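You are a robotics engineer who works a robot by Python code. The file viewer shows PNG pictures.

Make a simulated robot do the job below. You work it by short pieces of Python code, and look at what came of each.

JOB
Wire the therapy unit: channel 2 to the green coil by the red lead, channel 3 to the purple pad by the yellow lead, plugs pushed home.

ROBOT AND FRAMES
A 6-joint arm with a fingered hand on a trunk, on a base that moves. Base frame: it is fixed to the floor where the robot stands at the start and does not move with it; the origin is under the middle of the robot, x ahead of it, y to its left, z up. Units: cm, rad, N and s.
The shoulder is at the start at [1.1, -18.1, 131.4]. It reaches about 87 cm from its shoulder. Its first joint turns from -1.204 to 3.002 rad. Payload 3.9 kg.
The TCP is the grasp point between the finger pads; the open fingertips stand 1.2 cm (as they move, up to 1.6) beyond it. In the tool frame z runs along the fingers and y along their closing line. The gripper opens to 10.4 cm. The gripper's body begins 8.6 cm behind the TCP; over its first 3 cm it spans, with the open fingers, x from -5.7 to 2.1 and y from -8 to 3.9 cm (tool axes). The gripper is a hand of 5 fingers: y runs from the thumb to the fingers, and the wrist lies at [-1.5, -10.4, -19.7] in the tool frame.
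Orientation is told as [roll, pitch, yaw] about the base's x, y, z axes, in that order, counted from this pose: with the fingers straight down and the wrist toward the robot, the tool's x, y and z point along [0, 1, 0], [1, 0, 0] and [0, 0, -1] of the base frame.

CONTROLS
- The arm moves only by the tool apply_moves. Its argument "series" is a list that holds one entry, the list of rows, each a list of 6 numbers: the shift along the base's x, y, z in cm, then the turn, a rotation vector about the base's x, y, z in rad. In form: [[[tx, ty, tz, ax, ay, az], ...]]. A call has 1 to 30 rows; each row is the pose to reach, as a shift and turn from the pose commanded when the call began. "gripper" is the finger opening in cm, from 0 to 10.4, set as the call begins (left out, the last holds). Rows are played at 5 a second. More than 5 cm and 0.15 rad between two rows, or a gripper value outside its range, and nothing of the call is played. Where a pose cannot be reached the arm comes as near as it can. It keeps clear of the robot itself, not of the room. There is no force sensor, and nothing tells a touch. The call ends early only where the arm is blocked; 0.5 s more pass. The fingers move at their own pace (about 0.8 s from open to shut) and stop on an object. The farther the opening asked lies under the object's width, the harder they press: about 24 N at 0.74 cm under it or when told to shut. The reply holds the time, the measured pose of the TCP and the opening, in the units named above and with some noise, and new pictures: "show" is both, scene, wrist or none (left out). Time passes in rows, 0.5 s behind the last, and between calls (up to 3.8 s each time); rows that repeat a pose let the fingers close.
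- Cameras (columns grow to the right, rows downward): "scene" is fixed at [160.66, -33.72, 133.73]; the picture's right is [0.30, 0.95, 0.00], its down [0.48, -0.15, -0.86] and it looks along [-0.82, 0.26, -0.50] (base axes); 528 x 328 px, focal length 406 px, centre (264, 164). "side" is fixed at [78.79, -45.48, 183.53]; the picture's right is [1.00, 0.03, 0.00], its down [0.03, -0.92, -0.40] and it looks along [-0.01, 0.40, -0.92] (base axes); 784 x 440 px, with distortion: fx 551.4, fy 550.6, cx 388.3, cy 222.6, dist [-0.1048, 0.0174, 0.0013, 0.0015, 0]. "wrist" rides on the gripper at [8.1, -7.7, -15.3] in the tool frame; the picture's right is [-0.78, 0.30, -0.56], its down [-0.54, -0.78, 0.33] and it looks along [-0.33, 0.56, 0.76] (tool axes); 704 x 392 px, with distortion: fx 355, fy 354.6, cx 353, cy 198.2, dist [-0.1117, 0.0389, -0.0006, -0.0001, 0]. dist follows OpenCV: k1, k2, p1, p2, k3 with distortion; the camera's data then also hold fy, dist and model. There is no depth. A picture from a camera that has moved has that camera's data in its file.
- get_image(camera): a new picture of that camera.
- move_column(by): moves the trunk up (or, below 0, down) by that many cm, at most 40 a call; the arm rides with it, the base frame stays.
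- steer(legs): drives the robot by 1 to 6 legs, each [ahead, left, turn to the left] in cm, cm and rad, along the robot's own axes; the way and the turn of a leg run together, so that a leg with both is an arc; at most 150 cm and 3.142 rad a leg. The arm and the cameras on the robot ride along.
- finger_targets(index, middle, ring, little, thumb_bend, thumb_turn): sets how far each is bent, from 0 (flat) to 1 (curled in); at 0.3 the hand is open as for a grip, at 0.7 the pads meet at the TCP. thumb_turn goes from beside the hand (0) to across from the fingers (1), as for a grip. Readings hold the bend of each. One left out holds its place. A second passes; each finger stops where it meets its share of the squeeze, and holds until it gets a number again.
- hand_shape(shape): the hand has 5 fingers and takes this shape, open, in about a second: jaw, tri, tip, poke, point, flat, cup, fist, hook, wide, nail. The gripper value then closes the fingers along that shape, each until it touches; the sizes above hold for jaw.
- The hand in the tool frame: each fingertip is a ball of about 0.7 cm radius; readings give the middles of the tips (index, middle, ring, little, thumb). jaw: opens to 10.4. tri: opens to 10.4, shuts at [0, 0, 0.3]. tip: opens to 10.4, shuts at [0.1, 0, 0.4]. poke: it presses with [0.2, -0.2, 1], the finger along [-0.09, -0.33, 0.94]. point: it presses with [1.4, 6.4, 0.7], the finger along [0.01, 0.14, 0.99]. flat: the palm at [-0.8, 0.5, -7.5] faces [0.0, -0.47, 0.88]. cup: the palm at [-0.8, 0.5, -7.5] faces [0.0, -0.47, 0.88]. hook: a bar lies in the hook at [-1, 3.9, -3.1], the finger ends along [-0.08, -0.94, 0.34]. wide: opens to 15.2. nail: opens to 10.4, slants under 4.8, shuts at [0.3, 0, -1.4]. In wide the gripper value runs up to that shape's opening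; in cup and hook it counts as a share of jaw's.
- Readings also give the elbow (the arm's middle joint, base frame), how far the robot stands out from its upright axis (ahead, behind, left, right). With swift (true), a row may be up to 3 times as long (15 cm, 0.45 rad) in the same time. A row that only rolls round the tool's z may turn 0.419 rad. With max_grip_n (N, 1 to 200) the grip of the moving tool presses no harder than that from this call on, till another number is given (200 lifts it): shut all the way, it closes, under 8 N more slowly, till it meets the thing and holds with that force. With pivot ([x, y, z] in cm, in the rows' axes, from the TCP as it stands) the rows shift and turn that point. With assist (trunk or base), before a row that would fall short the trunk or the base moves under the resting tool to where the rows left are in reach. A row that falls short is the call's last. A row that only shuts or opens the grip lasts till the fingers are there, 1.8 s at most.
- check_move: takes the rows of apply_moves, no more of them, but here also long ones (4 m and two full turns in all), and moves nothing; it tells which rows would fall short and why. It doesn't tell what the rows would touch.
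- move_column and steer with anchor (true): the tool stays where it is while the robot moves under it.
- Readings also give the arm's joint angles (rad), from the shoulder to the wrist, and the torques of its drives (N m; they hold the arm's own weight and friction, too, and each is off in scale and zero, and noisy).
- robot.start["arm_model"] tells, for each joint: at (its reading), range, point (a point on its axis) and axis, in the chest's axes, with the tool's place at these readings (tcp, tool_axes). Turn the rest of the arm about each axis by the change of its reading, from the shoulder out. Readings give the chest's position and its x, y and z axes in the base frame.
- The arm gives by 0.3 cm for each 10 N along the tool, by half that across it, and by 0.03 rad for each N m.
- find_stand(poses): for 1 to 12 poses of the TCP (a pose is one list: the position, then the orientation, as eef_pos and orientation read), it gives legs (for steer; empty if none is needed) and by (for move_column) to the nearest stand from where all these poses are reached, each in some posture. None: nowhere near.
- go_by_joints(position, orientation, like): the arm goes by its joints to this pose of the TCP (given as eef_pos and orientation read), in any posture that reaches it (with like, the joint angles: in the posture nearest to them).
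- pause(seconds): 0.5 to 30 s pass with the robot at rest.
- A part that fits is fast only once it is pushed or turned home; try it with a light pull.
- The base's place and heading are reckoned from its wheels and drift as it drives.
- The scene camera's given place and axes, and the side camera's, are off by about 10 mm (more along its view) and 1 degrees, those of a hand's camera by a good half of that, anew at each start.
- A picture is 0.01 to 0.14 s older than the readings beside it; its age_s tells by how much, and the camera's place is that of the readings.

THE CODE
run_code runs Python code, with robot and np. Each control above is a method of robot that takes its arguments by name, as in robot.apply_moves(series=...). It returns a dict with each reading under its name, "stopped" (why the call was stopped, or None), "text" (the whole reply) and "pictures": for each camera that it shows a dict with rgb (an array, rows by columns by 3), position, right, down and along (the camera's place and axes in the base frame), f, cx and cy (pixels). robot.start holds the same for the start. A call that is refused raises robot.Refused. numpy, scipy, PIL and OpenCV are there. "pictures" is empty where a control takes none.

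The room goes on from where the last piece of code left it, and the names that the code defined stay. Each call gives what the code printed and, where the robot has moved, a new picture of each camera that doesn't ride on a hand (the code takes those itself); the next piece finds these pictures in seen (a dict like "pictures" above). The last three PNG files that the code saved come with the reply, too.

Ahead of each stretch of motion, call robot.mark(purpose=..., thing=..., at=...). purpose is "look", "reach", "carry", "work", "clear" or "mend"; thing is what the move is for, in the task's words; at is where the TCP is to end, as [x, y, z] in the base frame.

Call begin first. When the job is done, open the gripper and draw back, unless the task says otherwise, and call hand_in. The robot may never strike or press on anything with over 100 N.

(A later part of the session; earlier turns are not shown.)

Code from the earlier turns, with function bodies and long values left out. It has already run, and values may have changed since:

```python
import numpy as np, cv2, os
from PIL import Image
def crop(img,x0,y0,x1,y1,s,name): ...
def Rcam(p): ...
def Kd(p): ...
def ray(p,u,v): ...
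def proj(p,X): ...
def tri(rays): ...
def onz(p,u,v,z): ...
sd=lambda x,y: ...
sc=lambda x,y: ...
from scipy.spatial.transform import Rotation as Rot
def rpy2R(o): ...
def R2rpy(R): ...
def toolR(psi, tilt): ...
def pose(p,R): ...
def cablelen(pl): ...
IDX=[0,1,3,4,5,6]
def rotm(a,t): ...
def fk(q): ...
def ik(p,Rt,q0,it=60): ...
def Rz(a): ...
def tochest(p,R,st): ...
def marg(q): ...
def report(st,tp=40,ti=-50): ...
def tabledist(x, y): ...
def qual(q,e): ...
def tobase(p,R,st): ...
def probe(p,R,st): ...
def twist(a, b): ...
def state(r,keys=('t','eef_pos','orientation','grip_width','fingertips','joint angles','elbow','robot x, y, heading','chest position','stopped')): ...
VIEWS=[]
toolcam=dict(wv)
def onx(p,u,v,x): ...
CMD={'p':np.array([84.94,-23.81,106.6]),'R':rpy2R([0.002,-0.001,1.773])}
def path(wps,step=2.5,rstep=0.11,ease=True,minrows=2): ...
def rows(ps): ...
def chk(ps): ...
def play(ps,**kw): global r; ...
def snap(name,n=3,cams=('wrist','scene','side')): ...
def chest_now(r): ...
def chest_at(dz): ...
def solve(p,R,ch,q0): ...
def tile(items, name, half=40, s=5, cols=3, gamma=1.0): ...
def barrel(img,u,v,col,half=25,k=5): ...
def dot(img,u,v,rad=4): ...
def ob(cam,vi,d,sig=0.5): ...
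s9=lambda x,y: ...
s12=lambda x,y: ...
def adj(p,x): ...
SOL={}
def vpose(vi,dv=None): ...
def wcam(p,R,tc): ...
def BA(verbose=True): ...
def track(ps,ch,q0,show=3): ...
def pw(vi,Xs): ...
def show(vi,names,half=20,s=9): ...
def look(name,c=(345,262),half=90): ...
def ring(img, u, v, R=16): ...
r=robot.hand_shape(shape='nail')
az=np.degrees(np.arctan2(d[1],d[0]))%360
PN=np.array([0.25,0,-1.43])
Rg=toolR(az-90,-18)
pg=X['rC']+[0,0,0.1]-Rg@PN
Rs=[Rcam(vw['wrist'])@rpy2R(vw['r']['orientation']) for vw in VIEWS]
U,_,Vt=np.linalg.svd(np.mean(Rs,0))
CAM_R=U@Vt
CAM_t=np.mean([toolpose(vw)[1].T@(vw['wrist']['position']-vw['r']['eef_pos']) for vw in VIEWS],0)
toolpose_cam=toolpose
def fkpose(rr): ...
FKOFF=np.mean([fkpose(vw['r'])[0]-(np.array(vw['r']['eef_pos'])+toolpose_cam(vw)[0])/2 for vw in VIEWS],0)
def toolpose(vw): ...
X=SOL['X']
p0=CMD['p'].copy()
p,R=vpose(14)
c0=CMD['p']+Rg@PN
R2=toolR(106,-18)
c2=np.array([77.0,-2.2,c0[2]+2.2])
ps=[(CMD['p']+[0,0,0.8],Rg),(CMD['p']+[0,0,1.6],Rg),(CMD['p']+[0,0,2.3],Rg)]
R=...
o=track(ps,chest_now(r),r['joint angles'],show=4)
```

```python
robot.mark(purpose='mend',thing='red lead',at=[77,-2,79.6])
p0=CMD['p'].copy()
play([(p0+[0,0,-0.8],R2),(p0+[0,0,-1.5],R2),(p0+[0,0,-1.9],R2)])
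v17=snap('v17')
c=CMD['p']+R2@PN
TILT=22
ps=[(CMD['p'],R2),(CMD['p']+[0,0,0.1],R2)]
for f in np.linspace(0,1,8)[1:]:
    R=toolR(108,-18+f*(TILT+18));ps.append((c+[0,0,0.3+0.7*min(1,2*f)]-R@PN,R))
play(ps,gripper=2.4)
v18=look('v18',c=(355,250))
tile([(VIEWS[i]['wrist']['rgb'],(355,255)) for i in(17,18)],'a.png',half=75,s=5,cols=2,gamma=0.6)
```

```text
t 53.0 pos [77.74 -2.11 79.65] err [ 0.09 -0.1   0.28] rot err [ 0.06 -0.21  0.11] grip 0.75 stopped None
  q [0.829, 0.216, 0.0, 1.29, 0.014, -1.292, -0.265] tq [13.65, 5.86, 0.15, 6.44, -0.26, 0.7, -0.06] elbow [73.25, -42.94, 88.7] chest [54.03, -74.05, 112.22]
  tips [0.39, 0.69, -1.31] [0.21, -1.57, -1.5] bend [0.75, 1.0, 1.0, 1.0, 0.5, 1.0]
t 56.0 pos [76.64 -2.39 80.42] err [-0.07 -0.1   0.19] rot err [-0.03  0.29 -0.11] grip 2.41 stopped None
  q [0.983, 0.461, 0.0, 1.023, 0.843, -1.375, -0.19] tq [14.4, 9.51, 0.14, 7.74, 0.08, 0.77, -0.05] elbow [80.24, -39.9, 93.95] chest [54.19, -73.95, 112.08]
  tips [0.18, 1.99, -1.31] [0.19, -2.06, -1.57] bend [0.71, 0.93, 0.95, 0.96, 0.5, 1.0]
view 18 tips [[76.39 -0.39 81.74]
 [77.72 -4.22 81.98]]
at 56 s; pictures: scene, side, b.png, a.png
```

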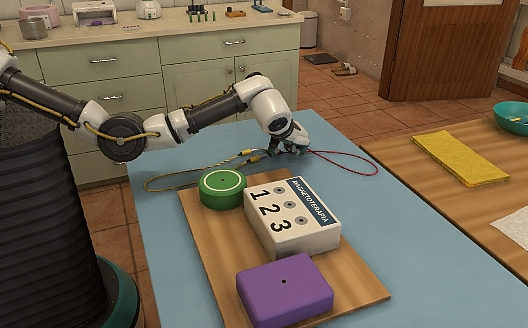

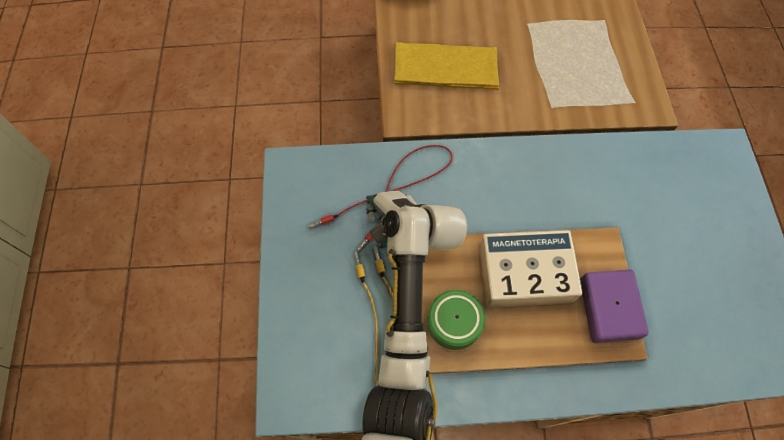

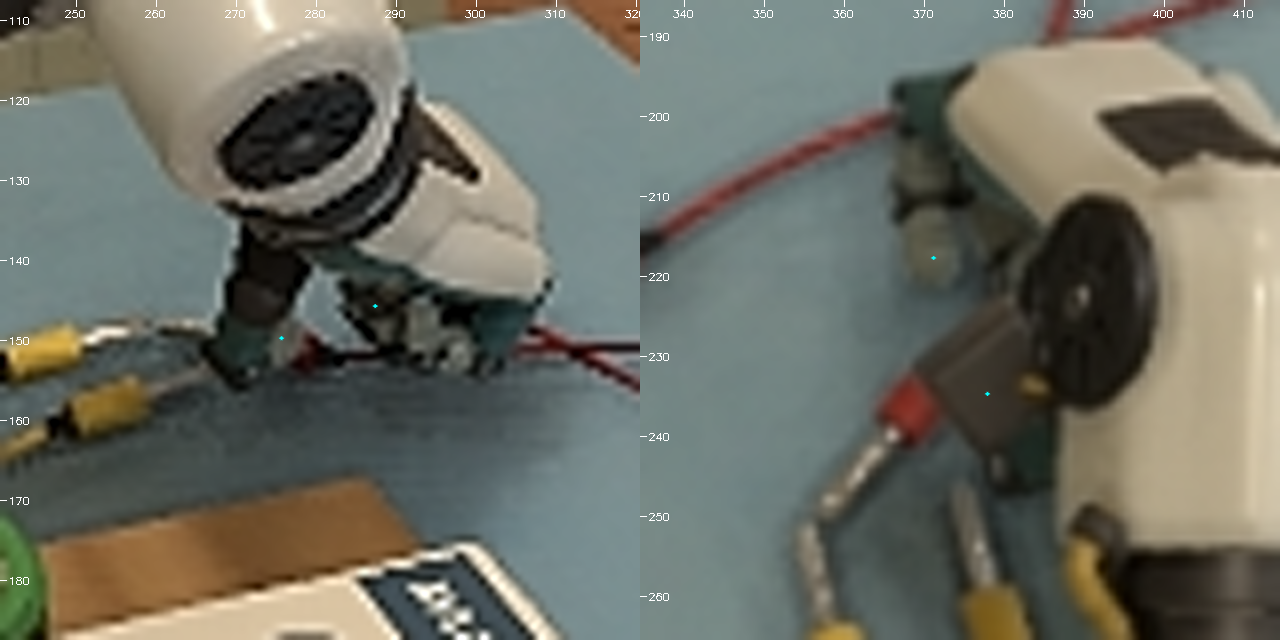

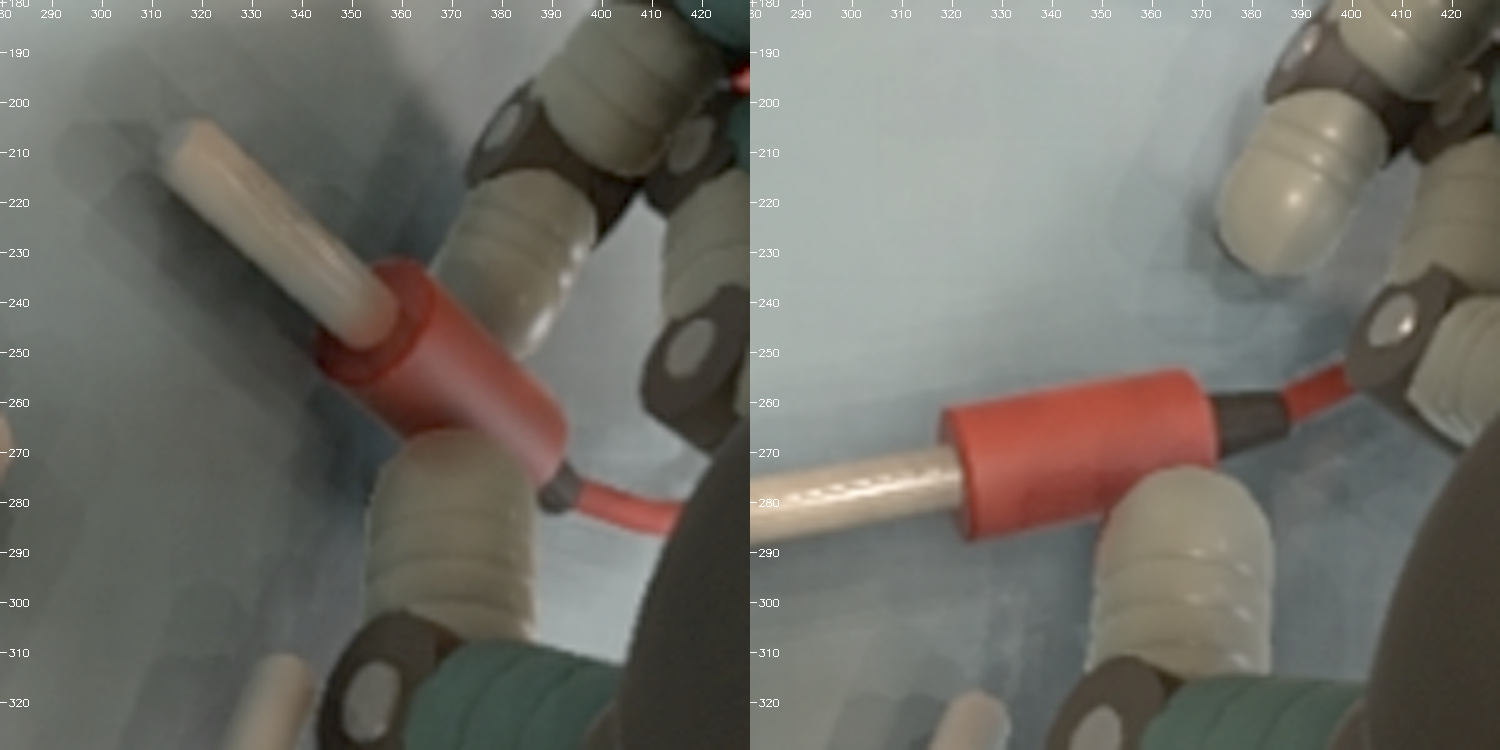

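```python
cam=wcam(*vpose(18),SOL['tc']);ZP=80.77
tile([(v18['wrist']['rgb'],(310,280))],'a.png',half=90,s=5,cols=1,gamma=0.7)
F=onz(cam,319.5,274.5,ZP);E=onz(cam,387,262.7,ZP);Bk=onz(cam,370,265,ZP);print(F,Bk,E,np.linalg.norm(F-E),np.linalg.norm(F-Bk))
Ts=onz(SOL['fx']['side'],357.6,248.3,ZP-0.1);print(Ts)
d=Ts-E;az=np.degrees(np.arctan2(d[1],d[0]))%360;d=F-E;az2=np.degrees(np.arctan2(d[1],d[0]))%360;print(az,az2)
C=(F+Bk)/2
for psi in(az2-90,az2-98):
  for tl in(22,18):
    R=toolR(psi,tl);ps=path([(C-R@PN,R)],step=1,rstep=0.06)
    o=track(ps,chest_now(r),r['joint angles'],show=0);print(psi,tl,'%.2f'%o[-1][1],o[-1][0][IDX],o[-1][2][2])
```

```text
[75.38 -4.67 80.77] [77.1  -2.54 80.77] [77.74 -1.83 80.77] 3.693869121531373 2.7300963074373032
[73.63 -6.54 80.67]
228.91545358237957 230.38703144650424
140.38703144650424 22 3.75 [ 1.39  0.41  0.28  0.85 -1.56 -0.99] [ 77.56 -34.72 104.97]
140.38703144650424 18 2.16 [ 1.46  0.4   0.16  0.8  -1.46 -1.06] [ 77.27 -34.31 106.95]
132.38703144650424 22 1.15 [ 1.32  0.43  0.41  0.88 -1.49 -0.82] [ 78.29 -35.42 102.81]
132.38703144650424 18 0.01 [ 1.26  0.43  0.53  0.86 -1.48 -0.79] [ 78.35 -35.98 101.08]
at 56 s; pictures: a.png
```

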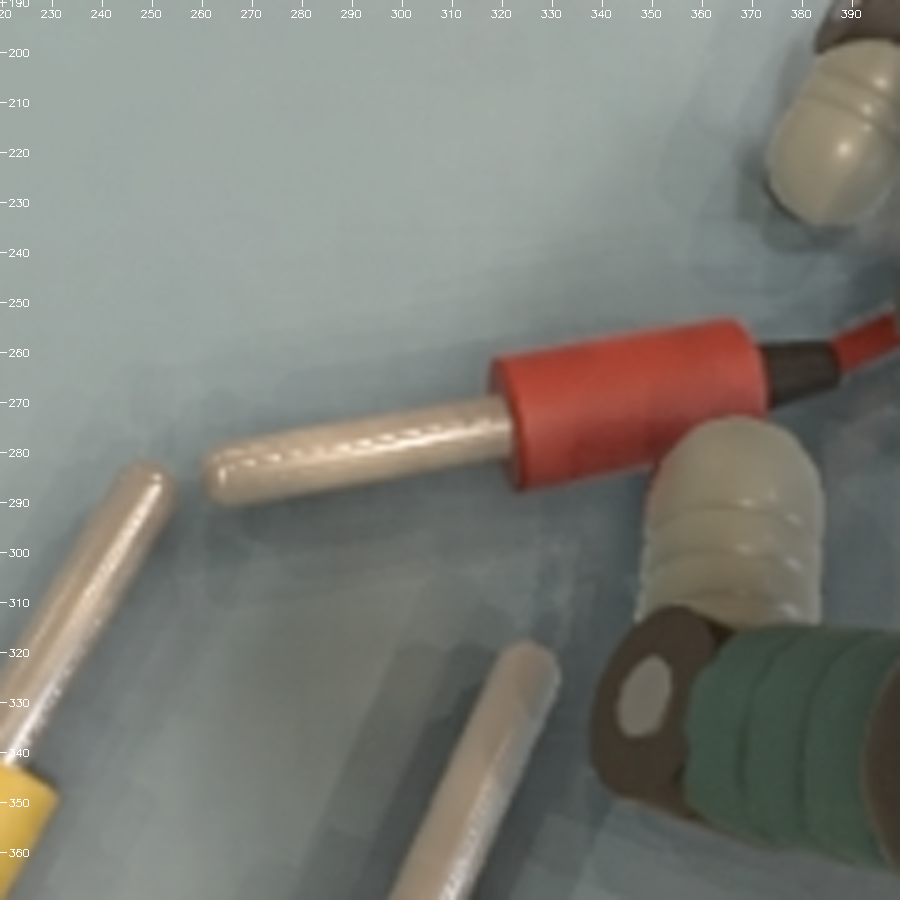

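```python
CH_Z=np.array([101.88,111.09,112.15,131.32]);CH_P=np.array([[53.28,-70.52],[54.02,-73.77],[54.1,-74.0],[54.92,-77.74]]);CH_A=np.array([0.2782,0.1538,0.1426,0.0055])
def chest_z(z):
    return np.array([np.interp(z,CH_Z,CH_P[:,0]),np.interp(z,CH_Z,CH_P[:,1]),z]),Rz(1.772)@Rot.from_euler('y',np.interp(z,CH_Z,CH_A)).as_matrix()
T_=onz(cam,265.5,285.2,ZP-0.1);d=T_-E;az=np.degrees(np.arctan2(d[1],d[0]))%360;print(T_,az,np.linalg.norm(T_-F))
Rg=toolR(az-90,22);PN=np.array([0.25,-0.05,-1.44])
for z in(108,106,104.5):
    o=track([(CMD['p'],CMD['R'])]+path([(C+[0,0,1.2]-Rg@PN,Rg),(C-Rg@PN,Rg)],step=1,rstep=0.08),chest_z(z),r['joint angles'],show=0)
    print(z,'%.2f'%o[-1][1],o[-1][0][IDX],'elb first',o[0][2][2],'last',o[-1][2][2])
```

```text
[73.72 -6.77 80.67] 230.85921376974585 2.6808822607993545
108 1.22 [ 1.44  0.44  0.42  0.87 -1.65 -0.89] elb first [ 81.32 -39.23  90.02] last [ 78.12 -33.75 100.55]
106 0.02 [ 1.5   0.45  0.42  0.88 -1.68 -0.87] elb first [ 81.85 -38.75  88.06] last [ 78.33 -32.95  99.46]
104.5 0.01 [ 1.42  0.47  0.65  0.94 -1.76 -0.75] elb first [ 82.23 -38.33  86.68] last [ 78.99 -33.25  95.27]
at 56 s; pictures: none, as the robot has not moved
```

```python
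ax=np.array([np.cos(np.radians(az)),np.sin(np.radians(az)),0])
G=C-0.15*ax
pg=G-Rg@PN
robot.mark(purpose='mend',thing='red lead',at=[float(a) for a in pg])
Rm=toolR(126,21)
ps=path([(G+[0,0,2.3]-Rm@PN,Rm)],step=1,rstep=0.1);t=chk(ps)
o=track([ps[-1]],chest_z(105),r['joint angles'],show=1)
if 'every row' in t:
    play(ps)
    r=robot.move_column(by=-7,anchor=True);state(r)
    CMD['p']=np.array(r['eef_pos']);CMD['R']=rpy2R(r['orientation'])
    ps=path([(pg+[0,0,1.3],Rg),(pg+[0,0,0.25],Rg)],step=0.8,rstep=0.1);t=chk(ps)
    if 'every row' in t:
        play(ps);v19=look('v19',c=(355,255))
```

```text
4 rows: every row is in reach
   0 [76.08 -3.62 81.64] e0.0 [ 1.2   0.52  1.08  1.   -1.7  -0.35] dq0.32 elb [ 81.2  -36.25  90.32] w [89.06 -7.1  99.52]
t 57.8 pos [76.13 -3.73 81.89] err [ 0.05 -0.11  0.25] rot err [ 0.22  0.19 -0.29] grip 2.41 stopped None
  q [1.14, 0.456, 0.0, 0.812, 0.918, -1.531, -0.536] tq [15.24, 8.1, 0.1, 7.65, 0.38, 0.43, -0.06] elbow [79.78, -37.44, 98.05] chest [54.18, -73.95, 112.09]
  tips [0.18, 1.99, -1.31] [0.19, -2.06, -1.57] bend [0.71, 0.93, 0.95, 0.96, 0.5, 1.0]
t 59.6
eef_pos [76.14, -3.7, 82.07]
orientation [0.368, -0.005, 2.204]
grip_width 2.41
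fingertips [[0.18, 1.99, -1.31], [-0.73, -0.41, -4.73], [-2.48, -0.66, -5.62], [-3.56, -0.82, -6.13], [0.19, -2.06, -1.57]]
joint angles [1.19, 0.529, 0.0, 1.141, 1.005, -1.719, -0.319]
elbow [81.77, -36.7, 89.95]
robot x, y, heading [54.0, -74.88, 1.772]
chest position [53.53, -71.39, 104.57]
stopped None
5 rows: every row is in reach
t 61.7 pos [76.2  -3.72 79.31] err [ 0.1  -0.02 -0.28] rot err [-0.29 -0.35 -0.26] grip 2.48 stopped None
  q [1.412, 0.463, 0.0, 0.674, 0.927, -1.766, -0.731] tq [15.21, 5.29, 0.09, 6.62, 0.26, 0.38, -0.17] elbow [78.98, -33.74, 95.2] chest [53.51, -71.42, 104.58]
  tips [0.17, 1.94, -1.29] [0.26, -2.0, -1.52] bend [0.71, 0.93, 0.95, 0.96, 0.5, 1.0]
view 19 tips [[74.81 -2.2  80.58]
 [77.86 -4.7  80.86]]
at 62 s; pictures: scene, side, a.png, b.png
```

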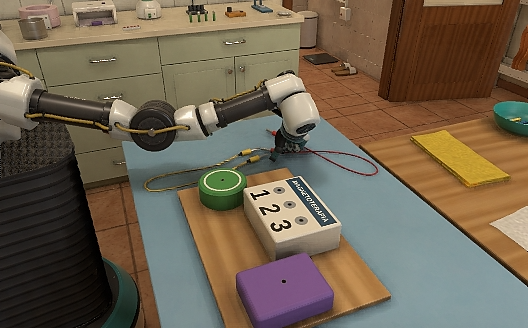

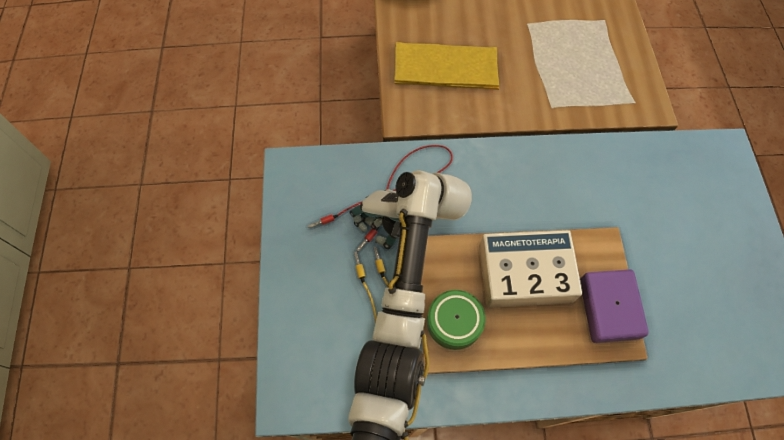

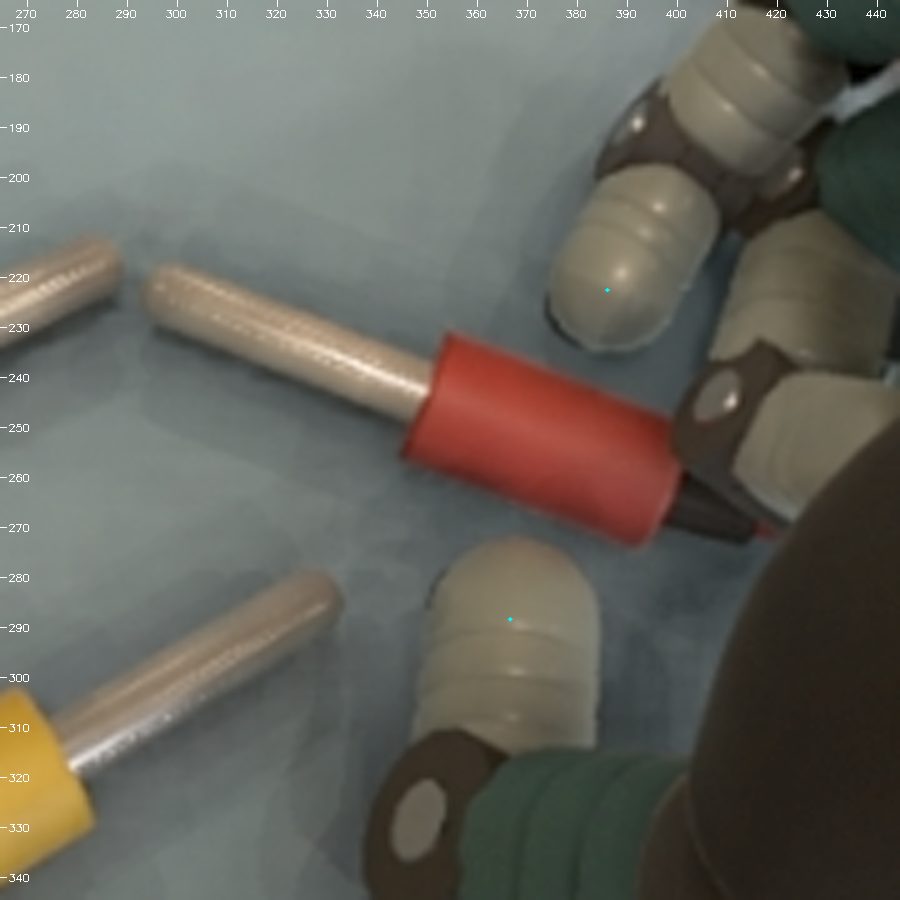

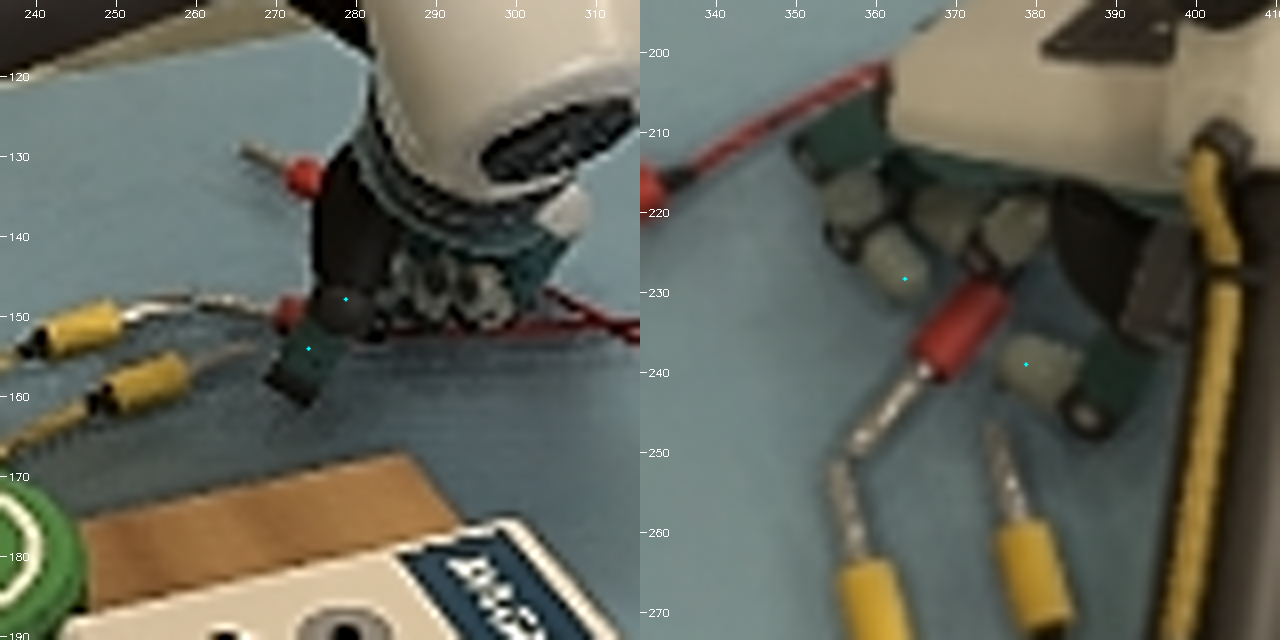

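```python
robot.mark(purpose='mend',thing='red lead',at=[float(a) for a in pg])
p0=CMD['p'].copy()
play([(p0+[0,0,-0.3],Rg)])
v20=snap('v20',cams=('wrist',))
play([(CMD['p'],Rg)]*4,gripper=0,max_grip_n=5)
v21=snap('v21',cams=('wrist',))
robot.mark(purpose='carry',thing='red lead',at=[106.2,-12.6,88.8])
p0=CMD['p'].copy()
play([(p0+[0,0,0.8],Rg),(p0+[0,0,1.6],Rg),(p0+[0,-0.2,2.4],Rg),(p0+[0,-0.5,3.2],Rg)])
v22=look('v22',c=(355,255))
tile([(VIEWS[i]['wrist']['rgb'],(355,250)) for i in(19,20,21,22)],'a.png',half=72,s=4,cols=2,gamma=0.7)
```

```text
t 62.2 pos [76.19 -3.76 79.27] err [ 0.09 -0.06 -0.02] rot err [ 0.03 -0.32 -0.25] grip 2.46 stopped None
  q [1.401, 0.466, 0.0, 0.689, 0.934, -1.765, -0.726] tq [13.12, 5.24, 0.08, 4.69, 0.04, -0.19, -0.21] elbow [79.34, -33.73, 94.78] chest [53.61, -71.47, 104.61]
  tips [0.17, 1.94, -1.29] [0.26, -1.94, -1.63] bend [0.71, 0.93, 0.95, 0.96, 0.5, 1.0]
t 63.6 pos [76.07 -3.78 79.18] err [-0.03 -0.08 -0.11] rot err [-0.13 -0.34 -0.14] grip 1.06 stopped None
  q [1.407, 0.463, 0.0, 0.677, 0.929, -1.763, -0.733] tq [13.52, 5.81, 0.14, 5.19, -0.12, 0.47, -0.3] elbow [79.02, -33.52, 94.96] chest [53.61, -71.51, 104.6]
  tips [0.29, 1.15, -1.41] [0.31, -1.33, -1.7] bend [0.74, 0.95, 0.97, 0.98, 0.5, 1.0]
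t 64.8 pos [75.95 -4.17 82.15] err [-0.15  0.03 -0.34] rot err [-0.26 -0.31 -0.37] grip 0.9 stopped None
  q [1.396, 0.476, 0.0, 0.792, 0.96, -1.831, -0.648] tq [15.86, 6.32, 0.07, 6.94, 0.47, 0.35, -0.09] elbow [79.48, -33.75, 94.72] chest [53.5, -71.47, 104.6]
  tips [0.26, 1.11, -1.35] [0.28, -1.4, -1.47] bend [0.74, 0.97, 0.99, 1.0, 0.5, 1.0]
view 22 tips [[75.24 -3.22 83.48]
 [77.19 -4.79 83.61]]
at 65 s; pictures: scene, side, b.png, a.png
```

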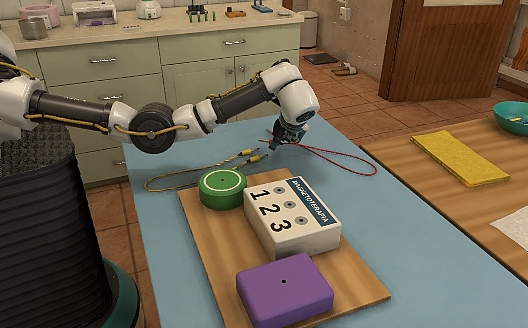

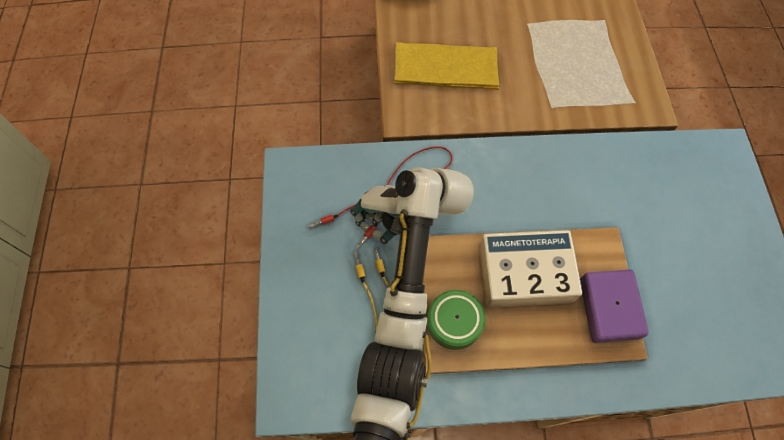

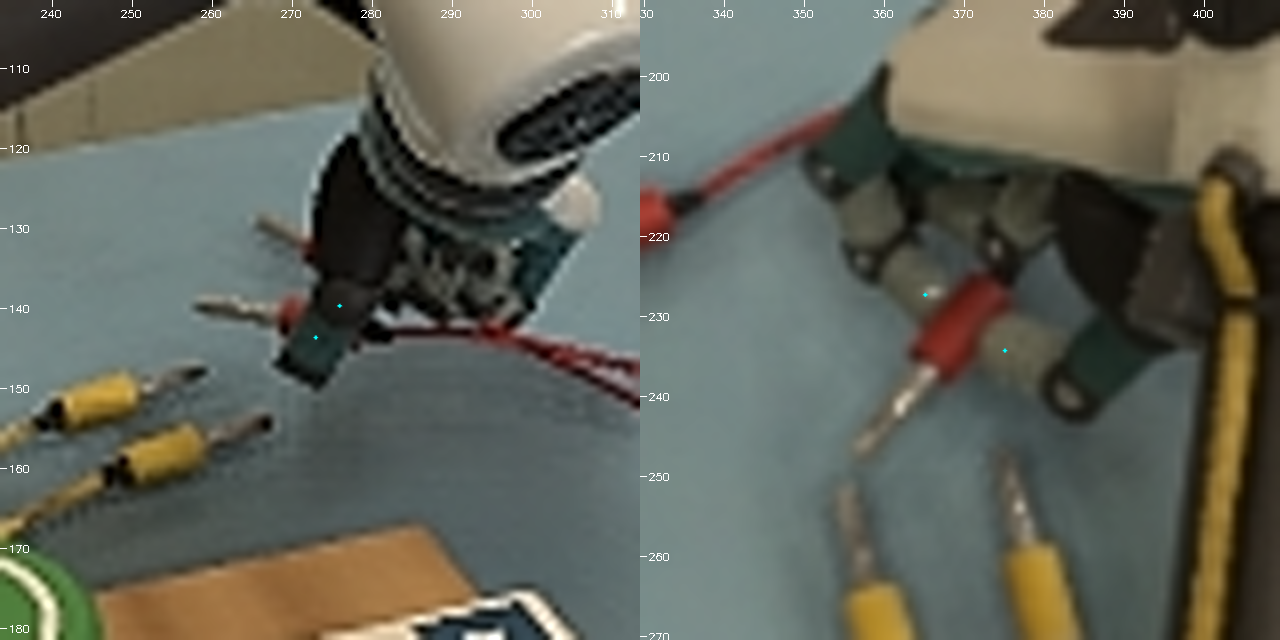

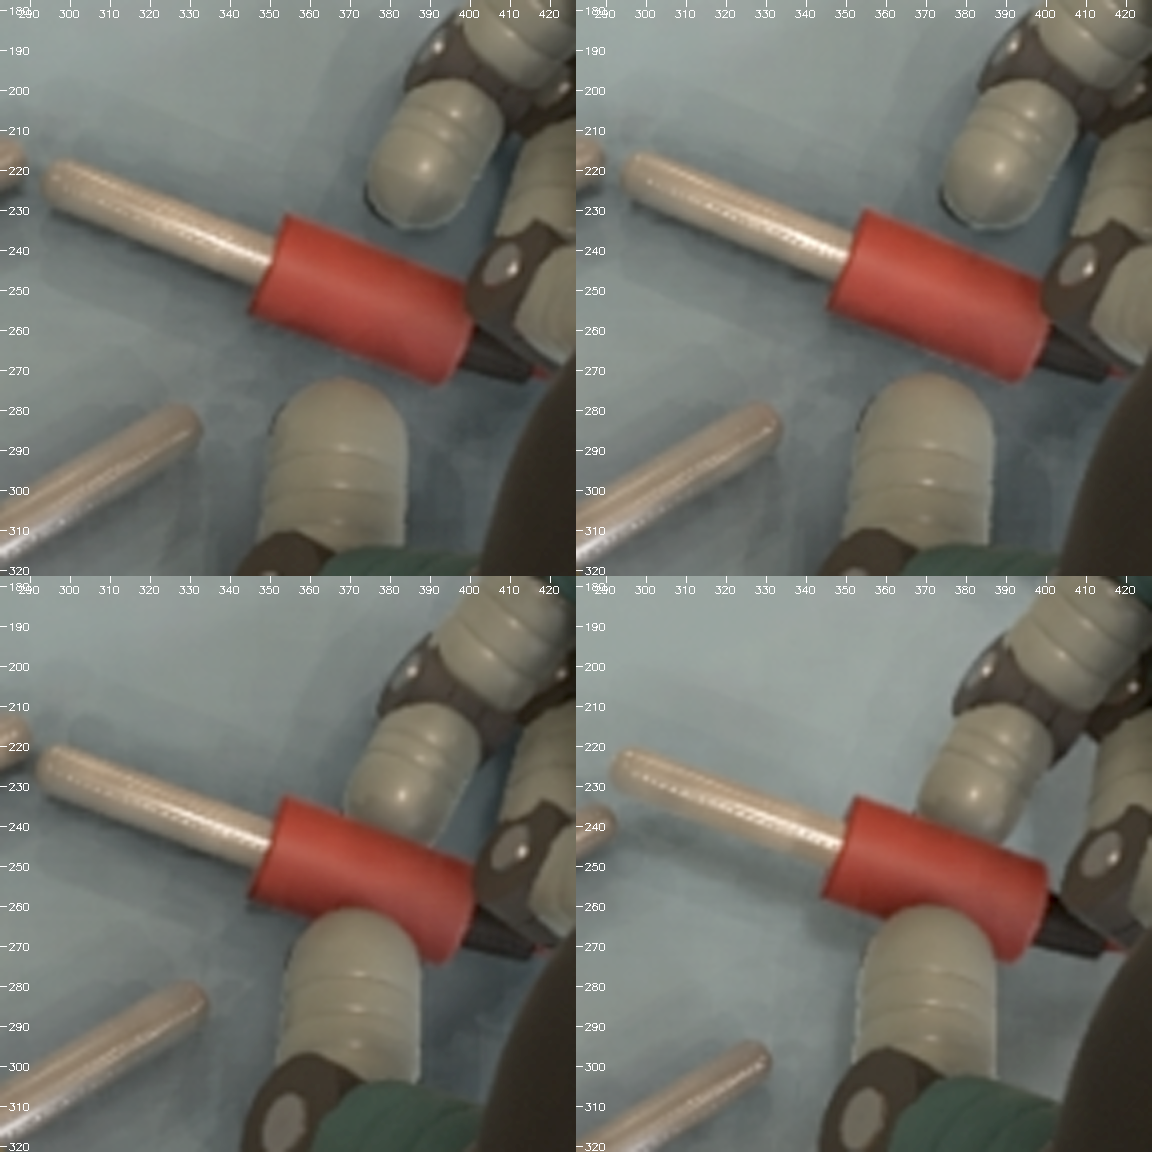

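```python
tc=SOL['tc']
def cambox(hw=1.7,hh=1.7,back=2.8,front=0.2):
    return np.array([tc['position']+a*hw*tc['right']+b*hh*tc['down']+c*tc['along'] for a in(-1,1) for b in(-1,1) for c in(-back,front)])
it=[]
for vi,c in[(0,'side'),(2,'side'),(8,'side'),(12,'scene'),(13,'scene'),(18,'side')]:
    p,R=vpose(vi);uv=proj(SOL['fx'][c],cambox()@R.T+p);it.append((VIEWS[vi][c]['rgb'],uv.mean(0),uv))
tile(it,'a.png',half=30,s=7,gamma=0.6)
```

```text
at 65 s; pictures: a.png
```

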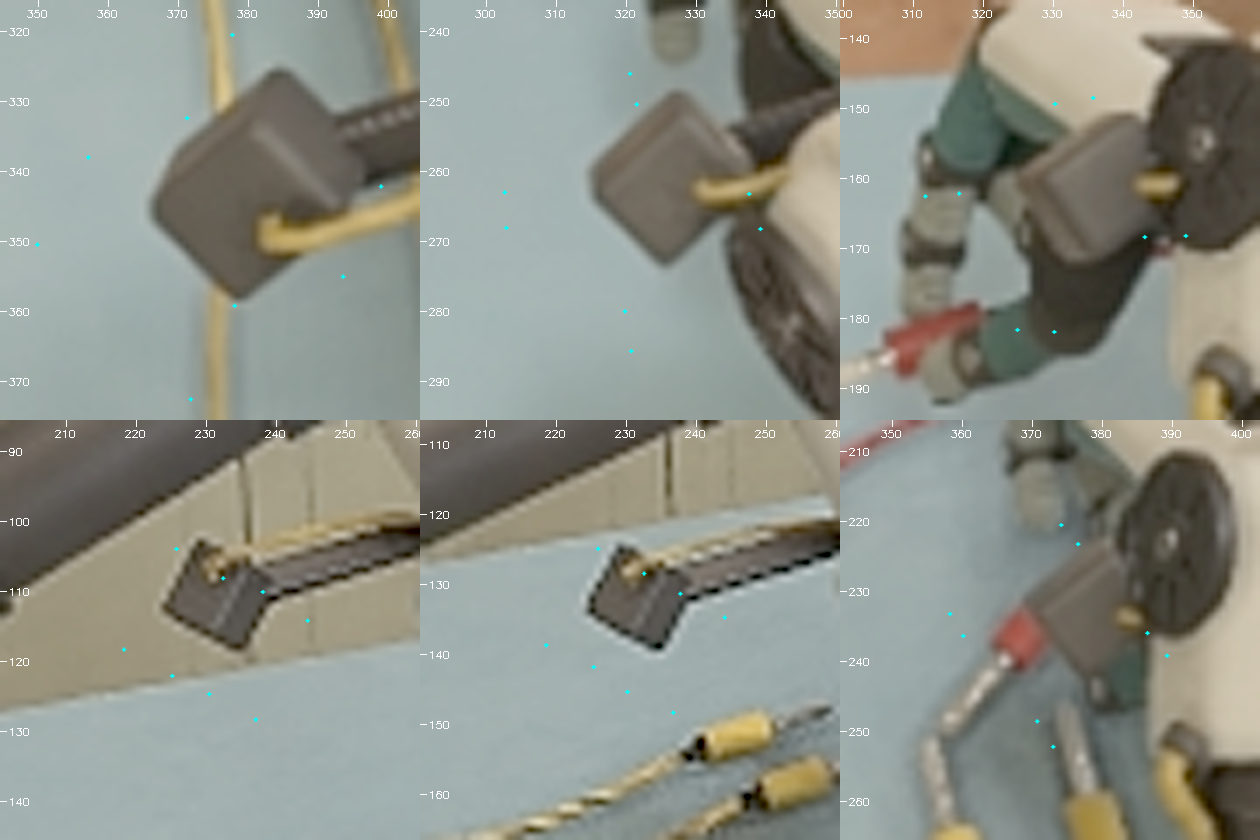

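```python
CAMC=np.array([8.0,-8.4,-16.3])
def tcp_for(c,R): return np.array(c,float)-R@PN
Rl=toolR(118,16);cl=np.array([78,-5,86.5])
psA=path([(tcp_for(cl,Rl),Rl)]);oA=track(psA,chest_now(r),r['joint angles'],show=2)
sav=dict(CMD)
for z in(112,116,120):
  for psi in(70,):
    Ri=toolR(psi,-68);CMD['p']=psA[-1][0]+[0,0,z-104.6];CMD['R']=Rl
    Rm=toolR(95,-28)
    ps=path([(tcp_for([93,-8,97],Rm),Rm),(tcp_for(X['ch2']+[0,0,8],Ri),Ri),(tcp_for(X['ch2']+[0,0,1.3],Ri),Ri)])
    print('z',z,'psi',psi);o=track(ps,chest_z(z),oA[-1][0],show=4);print('cam',ps[-1][0]+Ri@CAMC)
CMD.update(sav)
```

```text
0 [76.38 -4.33 82.9 ] e0.0 [ 1.34  0.51  0.91  1.   -1.82 -0.56] dq0.12 elb [ 80.32 -34.34  93.24] w [ 89.77  -5.19 100.8 ]
   2 [77.18 -4.71 84.07] e0.0 [ 1.19  0.56  1.21  1.01 -1.76 -0.31] dq0.14 elb [ 82.35 -36.57  89.88] w [ 89.47  -8.47 102.38]
   4 [77.84 -5.03 85.05] e0.0 [ 1.1   0.6   1.38  0.97 -1.72 -0.13] dq0.07 elb [ 83.61 -38.09  88.23] w [ 88.82 -11.02 103.59]
z 112 psi 70
   0 [78.98 -5.14 92.82] e0.0 [ 1.09  0.54  1.26  0.84 -1.7  -0.2 ] dq0.13 elb [ 82.25 -38.91  97.37] w [ 88.84 -11.69 111.8 ]
   4 [84.99 -5.98 94.59] e0.0 [ 1.03  0.56  1.42  0.57 -1.72 -0.2 ] dq0.08 elb [ 83.17 -39.89  96.31] w [ 88.42 -15.04 114.75]
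   8 [92.32 -7.49 95.8 ] e0.0 [ 0.93  0.58  1.54  0.2  -1.66 -0.25] dq0.10 elb [ 83.92 -41.67  94.11] w [ 87.16 -18.41 114.63]
  12 [101.08 -10.29  95.71] e0.0 [ 0.84  0.59  1.47 -0.19 -1.55 -0.29] dq0.09 elb [ 84.7  -43.4   92.43] w [ 87.43 -18.93 111.19]
  16 [107.38 -12.89  95.14] e0.0 [ 0.77  0.58  1.29 -0.59 -1.41 -0.22] dq0.11 elb [ 84.74 -44.63  91.06] w [ 87.94 -17.52 105.2 ]
  20 [107.61 -13.    90.  ] e0.0 [ 0.71  0.54  1.17 -0.73 -1.32 -0.08] dq0.04 elb [ 83.67 -45.69  89.32] w [ 87.38 -16.75  98.78]
  21 [107.61 -13.    88.26] e0.0 [ 0.7   0.53  1.14 -0.75 -1.3  -0.04] dq0.04 elb [ 83.47 -46.05  88.88] w [ 87.38 -16.75  97.04]
cam [ 87.72 -14.7   86.95]
z 116 psi 70
   0 [78.98 -5.14 96.42] e0.0 [ 1.08  0.52  1.21  0.81 -1.68 -0.23] dq0.17 elb [ 81.79 -39.24 101.85] w [ 88.85 -11.69 115.4 ]
   4 [84.99 -5.98 96.22] e0.0 [ 0.97  0.54  1.38  0.55 -1.66 -0.22] dq0.08 elb [ 82.91 -40.96  99.58] w [ 88.42 -15.04 116.39]
   8 [92.32 -7.49 95.92] e0.0 [ 0.83  0.56  1.5   0.19 -1.57 -0.23] dq0.10 elb [ 83.78 -43.52  96.57] w [ 87.16 -18.41 114.75]
  12 [101.08 -10.29  95.61] e0.0 [ 0.75  0.56  1.42 -0.22 -1.46 -0.24] dq0.09 elb [ 84.34 -45.19  95.02] w [ 87.43 -18.93 111.09]
  16 [107.38 -12.89  95.13] e0.0 [ 0.71  0.55  1.21 -0.64 -1.34 -0.13] dq0.12 elb [ 84.08 -45.91  94.11] w [ 87.94 -17.52 105.2 ]
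  20 [107.61 -13.    90.  ] e0.0 [ 0.68  0.5   1.05 -0.79 -1.25  0.03] dq0.05 elb [ 82.79 -46.46  92.85] w [ 87.38 -16.75  98.78]
  21 [107.61 -13.    88.26] e0.0 [ 0.67  0.49  1.01 -0.81 -1.22  0.07] dq0.04 elb [ 82.53 -46.66  92.54] w [ 87.38 -16.75  97.04]
cam [ 87.72 -14.7   86.95]
z 120 psi 70
   0 [ 78.98  -5.14 100.01] e0.0 [ 1.07  0.5   1.15  0.79 -1.66 -0.26] dq0.23 elb [ 81.35 -39.56 106.41] w [ 88.85 -11.69 118.99]
   4 [84.99 -5.98 97.87] e0.0 [ 0.93  0.53  1.33  0.54 -1.6  -0.24] dq0.08 elb [ 82.56 -41.95 102.99] w [ 88.42 -15.04 118.03]
   8 [92.32 -7.49 96.05] e0.0 [ 0.75  0.53  1.45  0.16 -1.46 -0.22] dq0.10 elb [ 83.37 -45.15  99.31] w [ 87.16 -18.41 114.88]
  12 [101.08 -10.29  95.51] e0.0 [ 0.68  0.53  1.35 -0.25 -1.36 -0.19] dq0.10 elb [ 83.72 -46.7   97.89] w [ 87.43 -18.93 110.99]
  16 [107.38 -12.89  95.13] e0.0 [ 0.67  0.51  1.1  -0.69 -1.25 -0.04] dq0.12 elb [ 83.27 -46.86  97.48] w [ 87.94 -17.52 105.19]
  20 [107.61 -13.    90.  ] e0.0 [ 0.67  0.47  0.9  -0.87 -1.16  0.15] dq0.06 elb [ 81.82 -46.79  96.8 ] w [ 87.38 -16.75  98.78]
  21 [107.61 -13.    88.26] e0.0 [ 0.67  0.46  0.84 -0.89 -1.13  0.2 ] dq0.05 elb [ 81.52 -46.78  96.67] w [ 87.38 -16.75  97.04]
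cam [ 87.72 -14.7   86.95]
at 65 s; pictures: none, as the robot has not moved
```

```python
robot.mark(purpose='carry',thing='red lead',at=[107.6,-13,88.3])
Rl=toolR(122,16);cl=np.array([77.5,-5,85.5])
play(path([(tcp_for(cl,Rl),Rl)],step=2,rstep=0.12));v23=snap('v23',cams=('wrist',))
r=robot.move_column(by=11.5);state(r)
CMD['p']=np.array(r['eef_pos']);CMD['R']=rpy2R(r['orientation'])
v24=look('v24')
tile([(VIEWS[i]['wrist']['rgb'],(355,250)) for i in(22,23,24)],'a.png',half=72,s=4,cols=2,gamma=0.7)
```

```text
t 66.8 pos [77.39 -5.07 83.89] err [ 0.05 -0.03 -0.16] rot err [ 0.04 -0.06 -0.13] grip 0.9 stopped None
  q [1.105, 0.572, 0.0, 1.36, 0.977, -1.73, -0.19] tq [13.98, 8.85, 0.13, 6.39, 0.1, 0.78, -0.11] elbow [83.16, -37.84, 88.02] chest [53.52, -71.5, 104.6]
  tips [0.26, 1.11, -1.35] [0.28, -1.4, -1.47] bend [0.74, 0.97, 0.99, 1.0, 0.5, 1.0]
t 68.8
eef_pos [77.34, -5.02, 95.2]
orientation [0.275, 0.0, 2.129]
grip_width 1.01
fingertips [[0.37, 1.04, -1.35], [-0.76, -0.26, -5.38], [-2.44, -0.6, -6.1], [-3.69, -0.72, -6.64], [0.23, -1.38, -1.44]]
joint angles [1.089, 0.483, 0.0, 1.105, 0.852, -1.665, -0.326]
elbow [80.89, -39.07, 103.11]
robot x, y, heading [54.0, -74.88, 1.772]
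chest position [54.48, -75.21, 116.67]
stopped None
view 24 tips [[76.83 -4.14 96.55]
 [78.24 -6.11 96.59]]
at 69 s; pictures: scene, side, b.png, a.png
```

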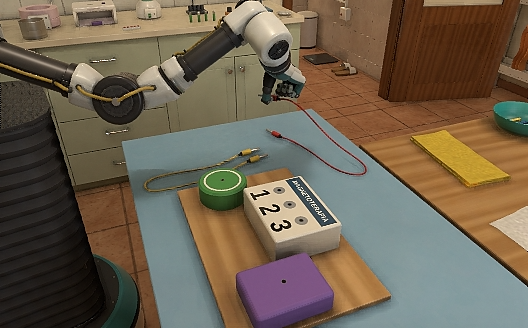

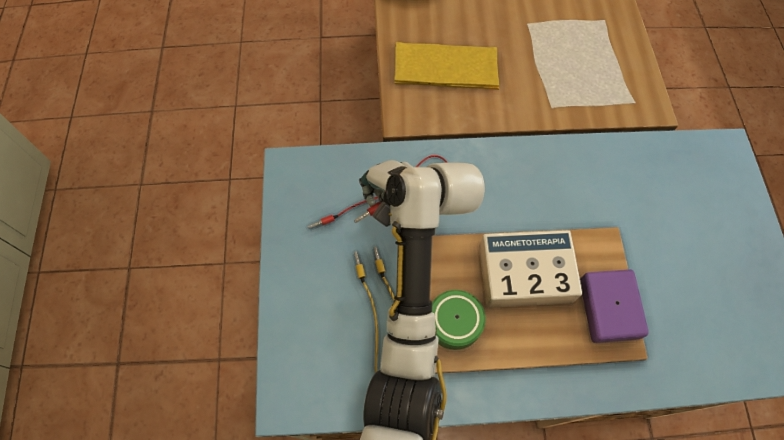

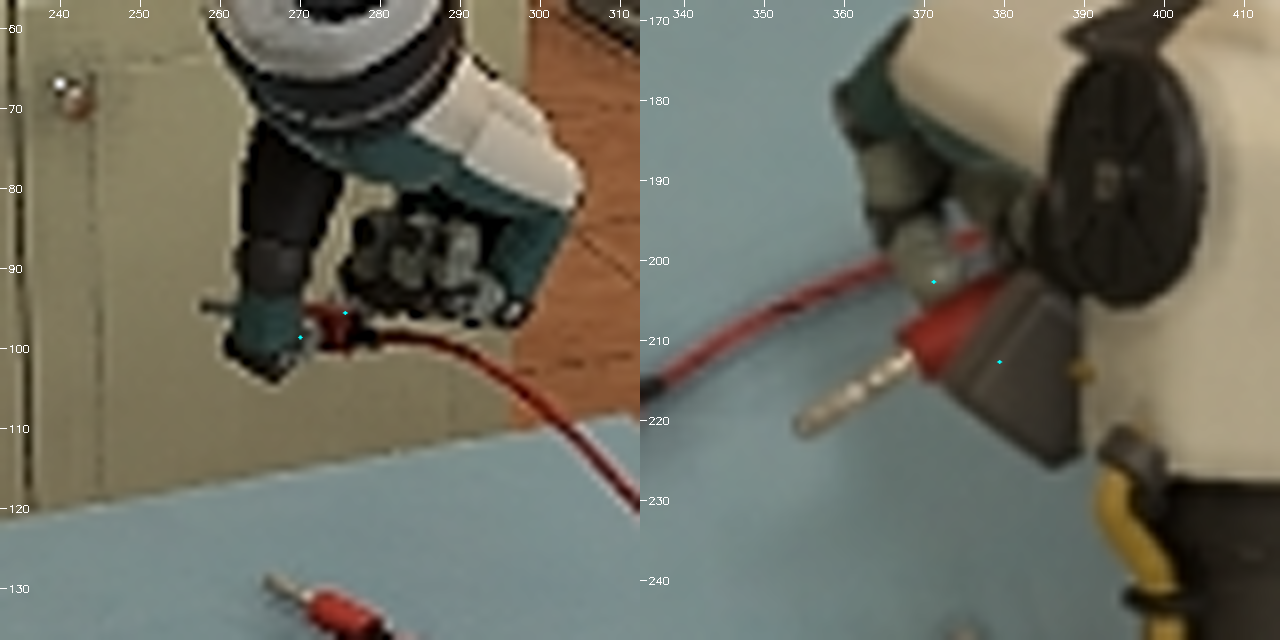

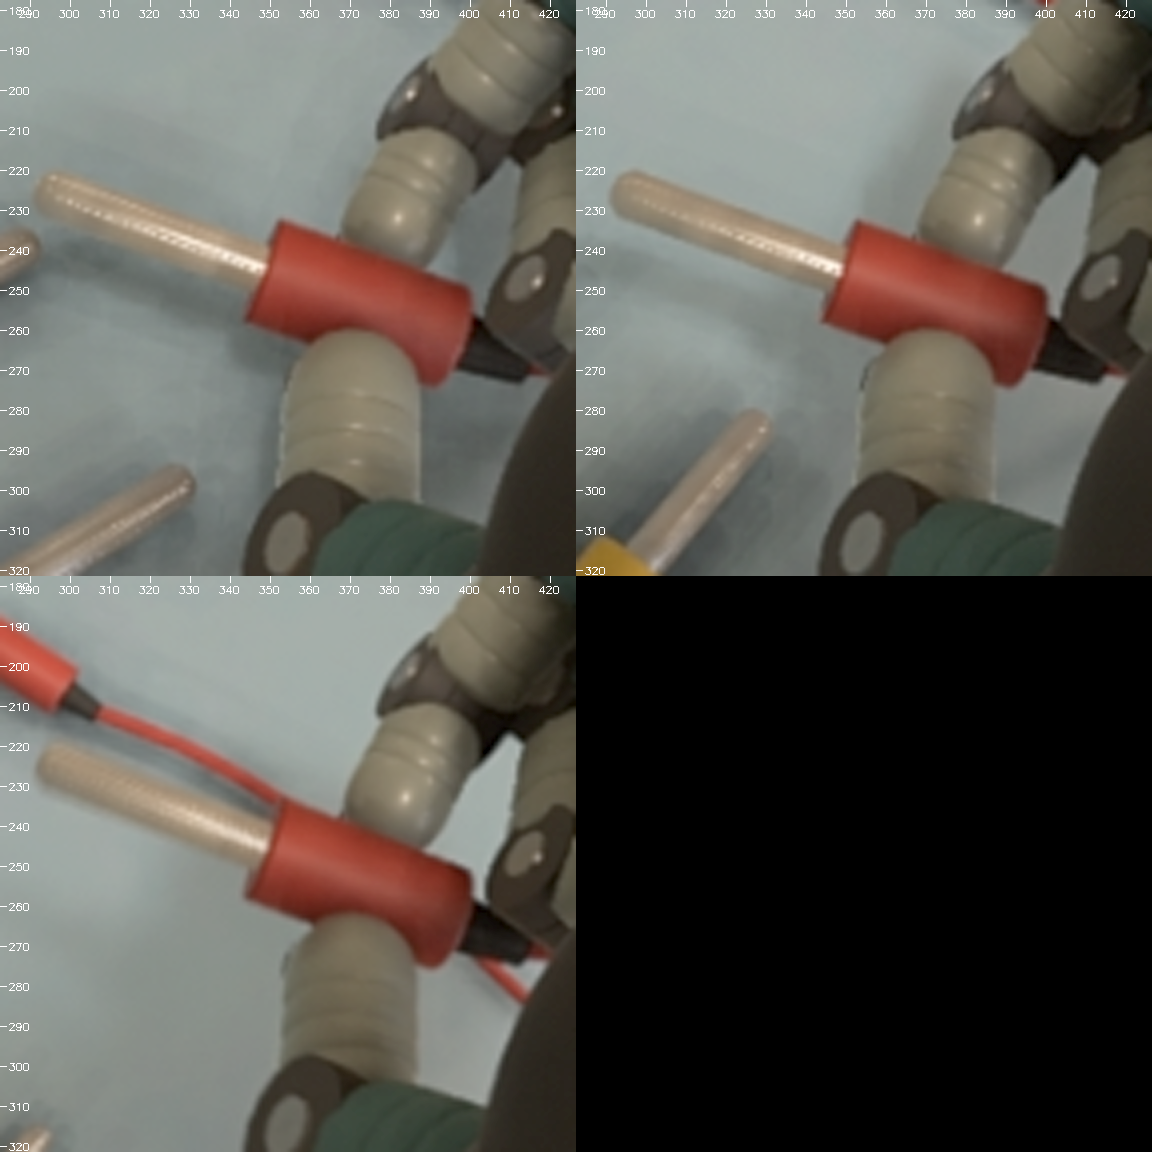

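```python
robot.mark(purpose='carry',thing='red lead',at=[107.6,-13,88.3])
Ri=toolR(70,-68);Rm=toolR(96,-28)
ps=path([(tcp_for([93,-8,97],Rm),Rm),(tcp_for(X['ch2']+[0,0,7],Ri),Ri)],step=2.3,rstep=0.1);t=chk(ps)
if 'every row' in t:
    play(ps);v25=look('v25',c=(320,245),half=110)
    Image.fromarray(v25['wrist']['rgb']).save('w.png')
```

```text
21 rows: every row is in reach
t 73.8 pos [107.69 -13.13  94.14] err [ 0.08 -0.13  0.18] rot err [ 0.27 -0.11 -0.04] grip 0.9 stopped None
  q [0.7, 0.508, 0.0, 1.108, -0.778, -1.299, -0.054] tq [12.93, 12.21, 0.15, 7.01, -1.0, 0.54, 0.03] elbow [82.85, -46.3, 94.57] chest [54.56, -75.21, 116.73]
  tips [0.28, 1.07, -1.21] [0.3, -1.29, -1.62] bend [0.74, 0.97, 0.99, 1.0, 0.5, 1.0]
view 25 tips [[106.96 -11.69  94.35]
 [105.79 -13.77  94.47]]
at 74 s; pictures: scene, side, a.png, b.png, w.png
```

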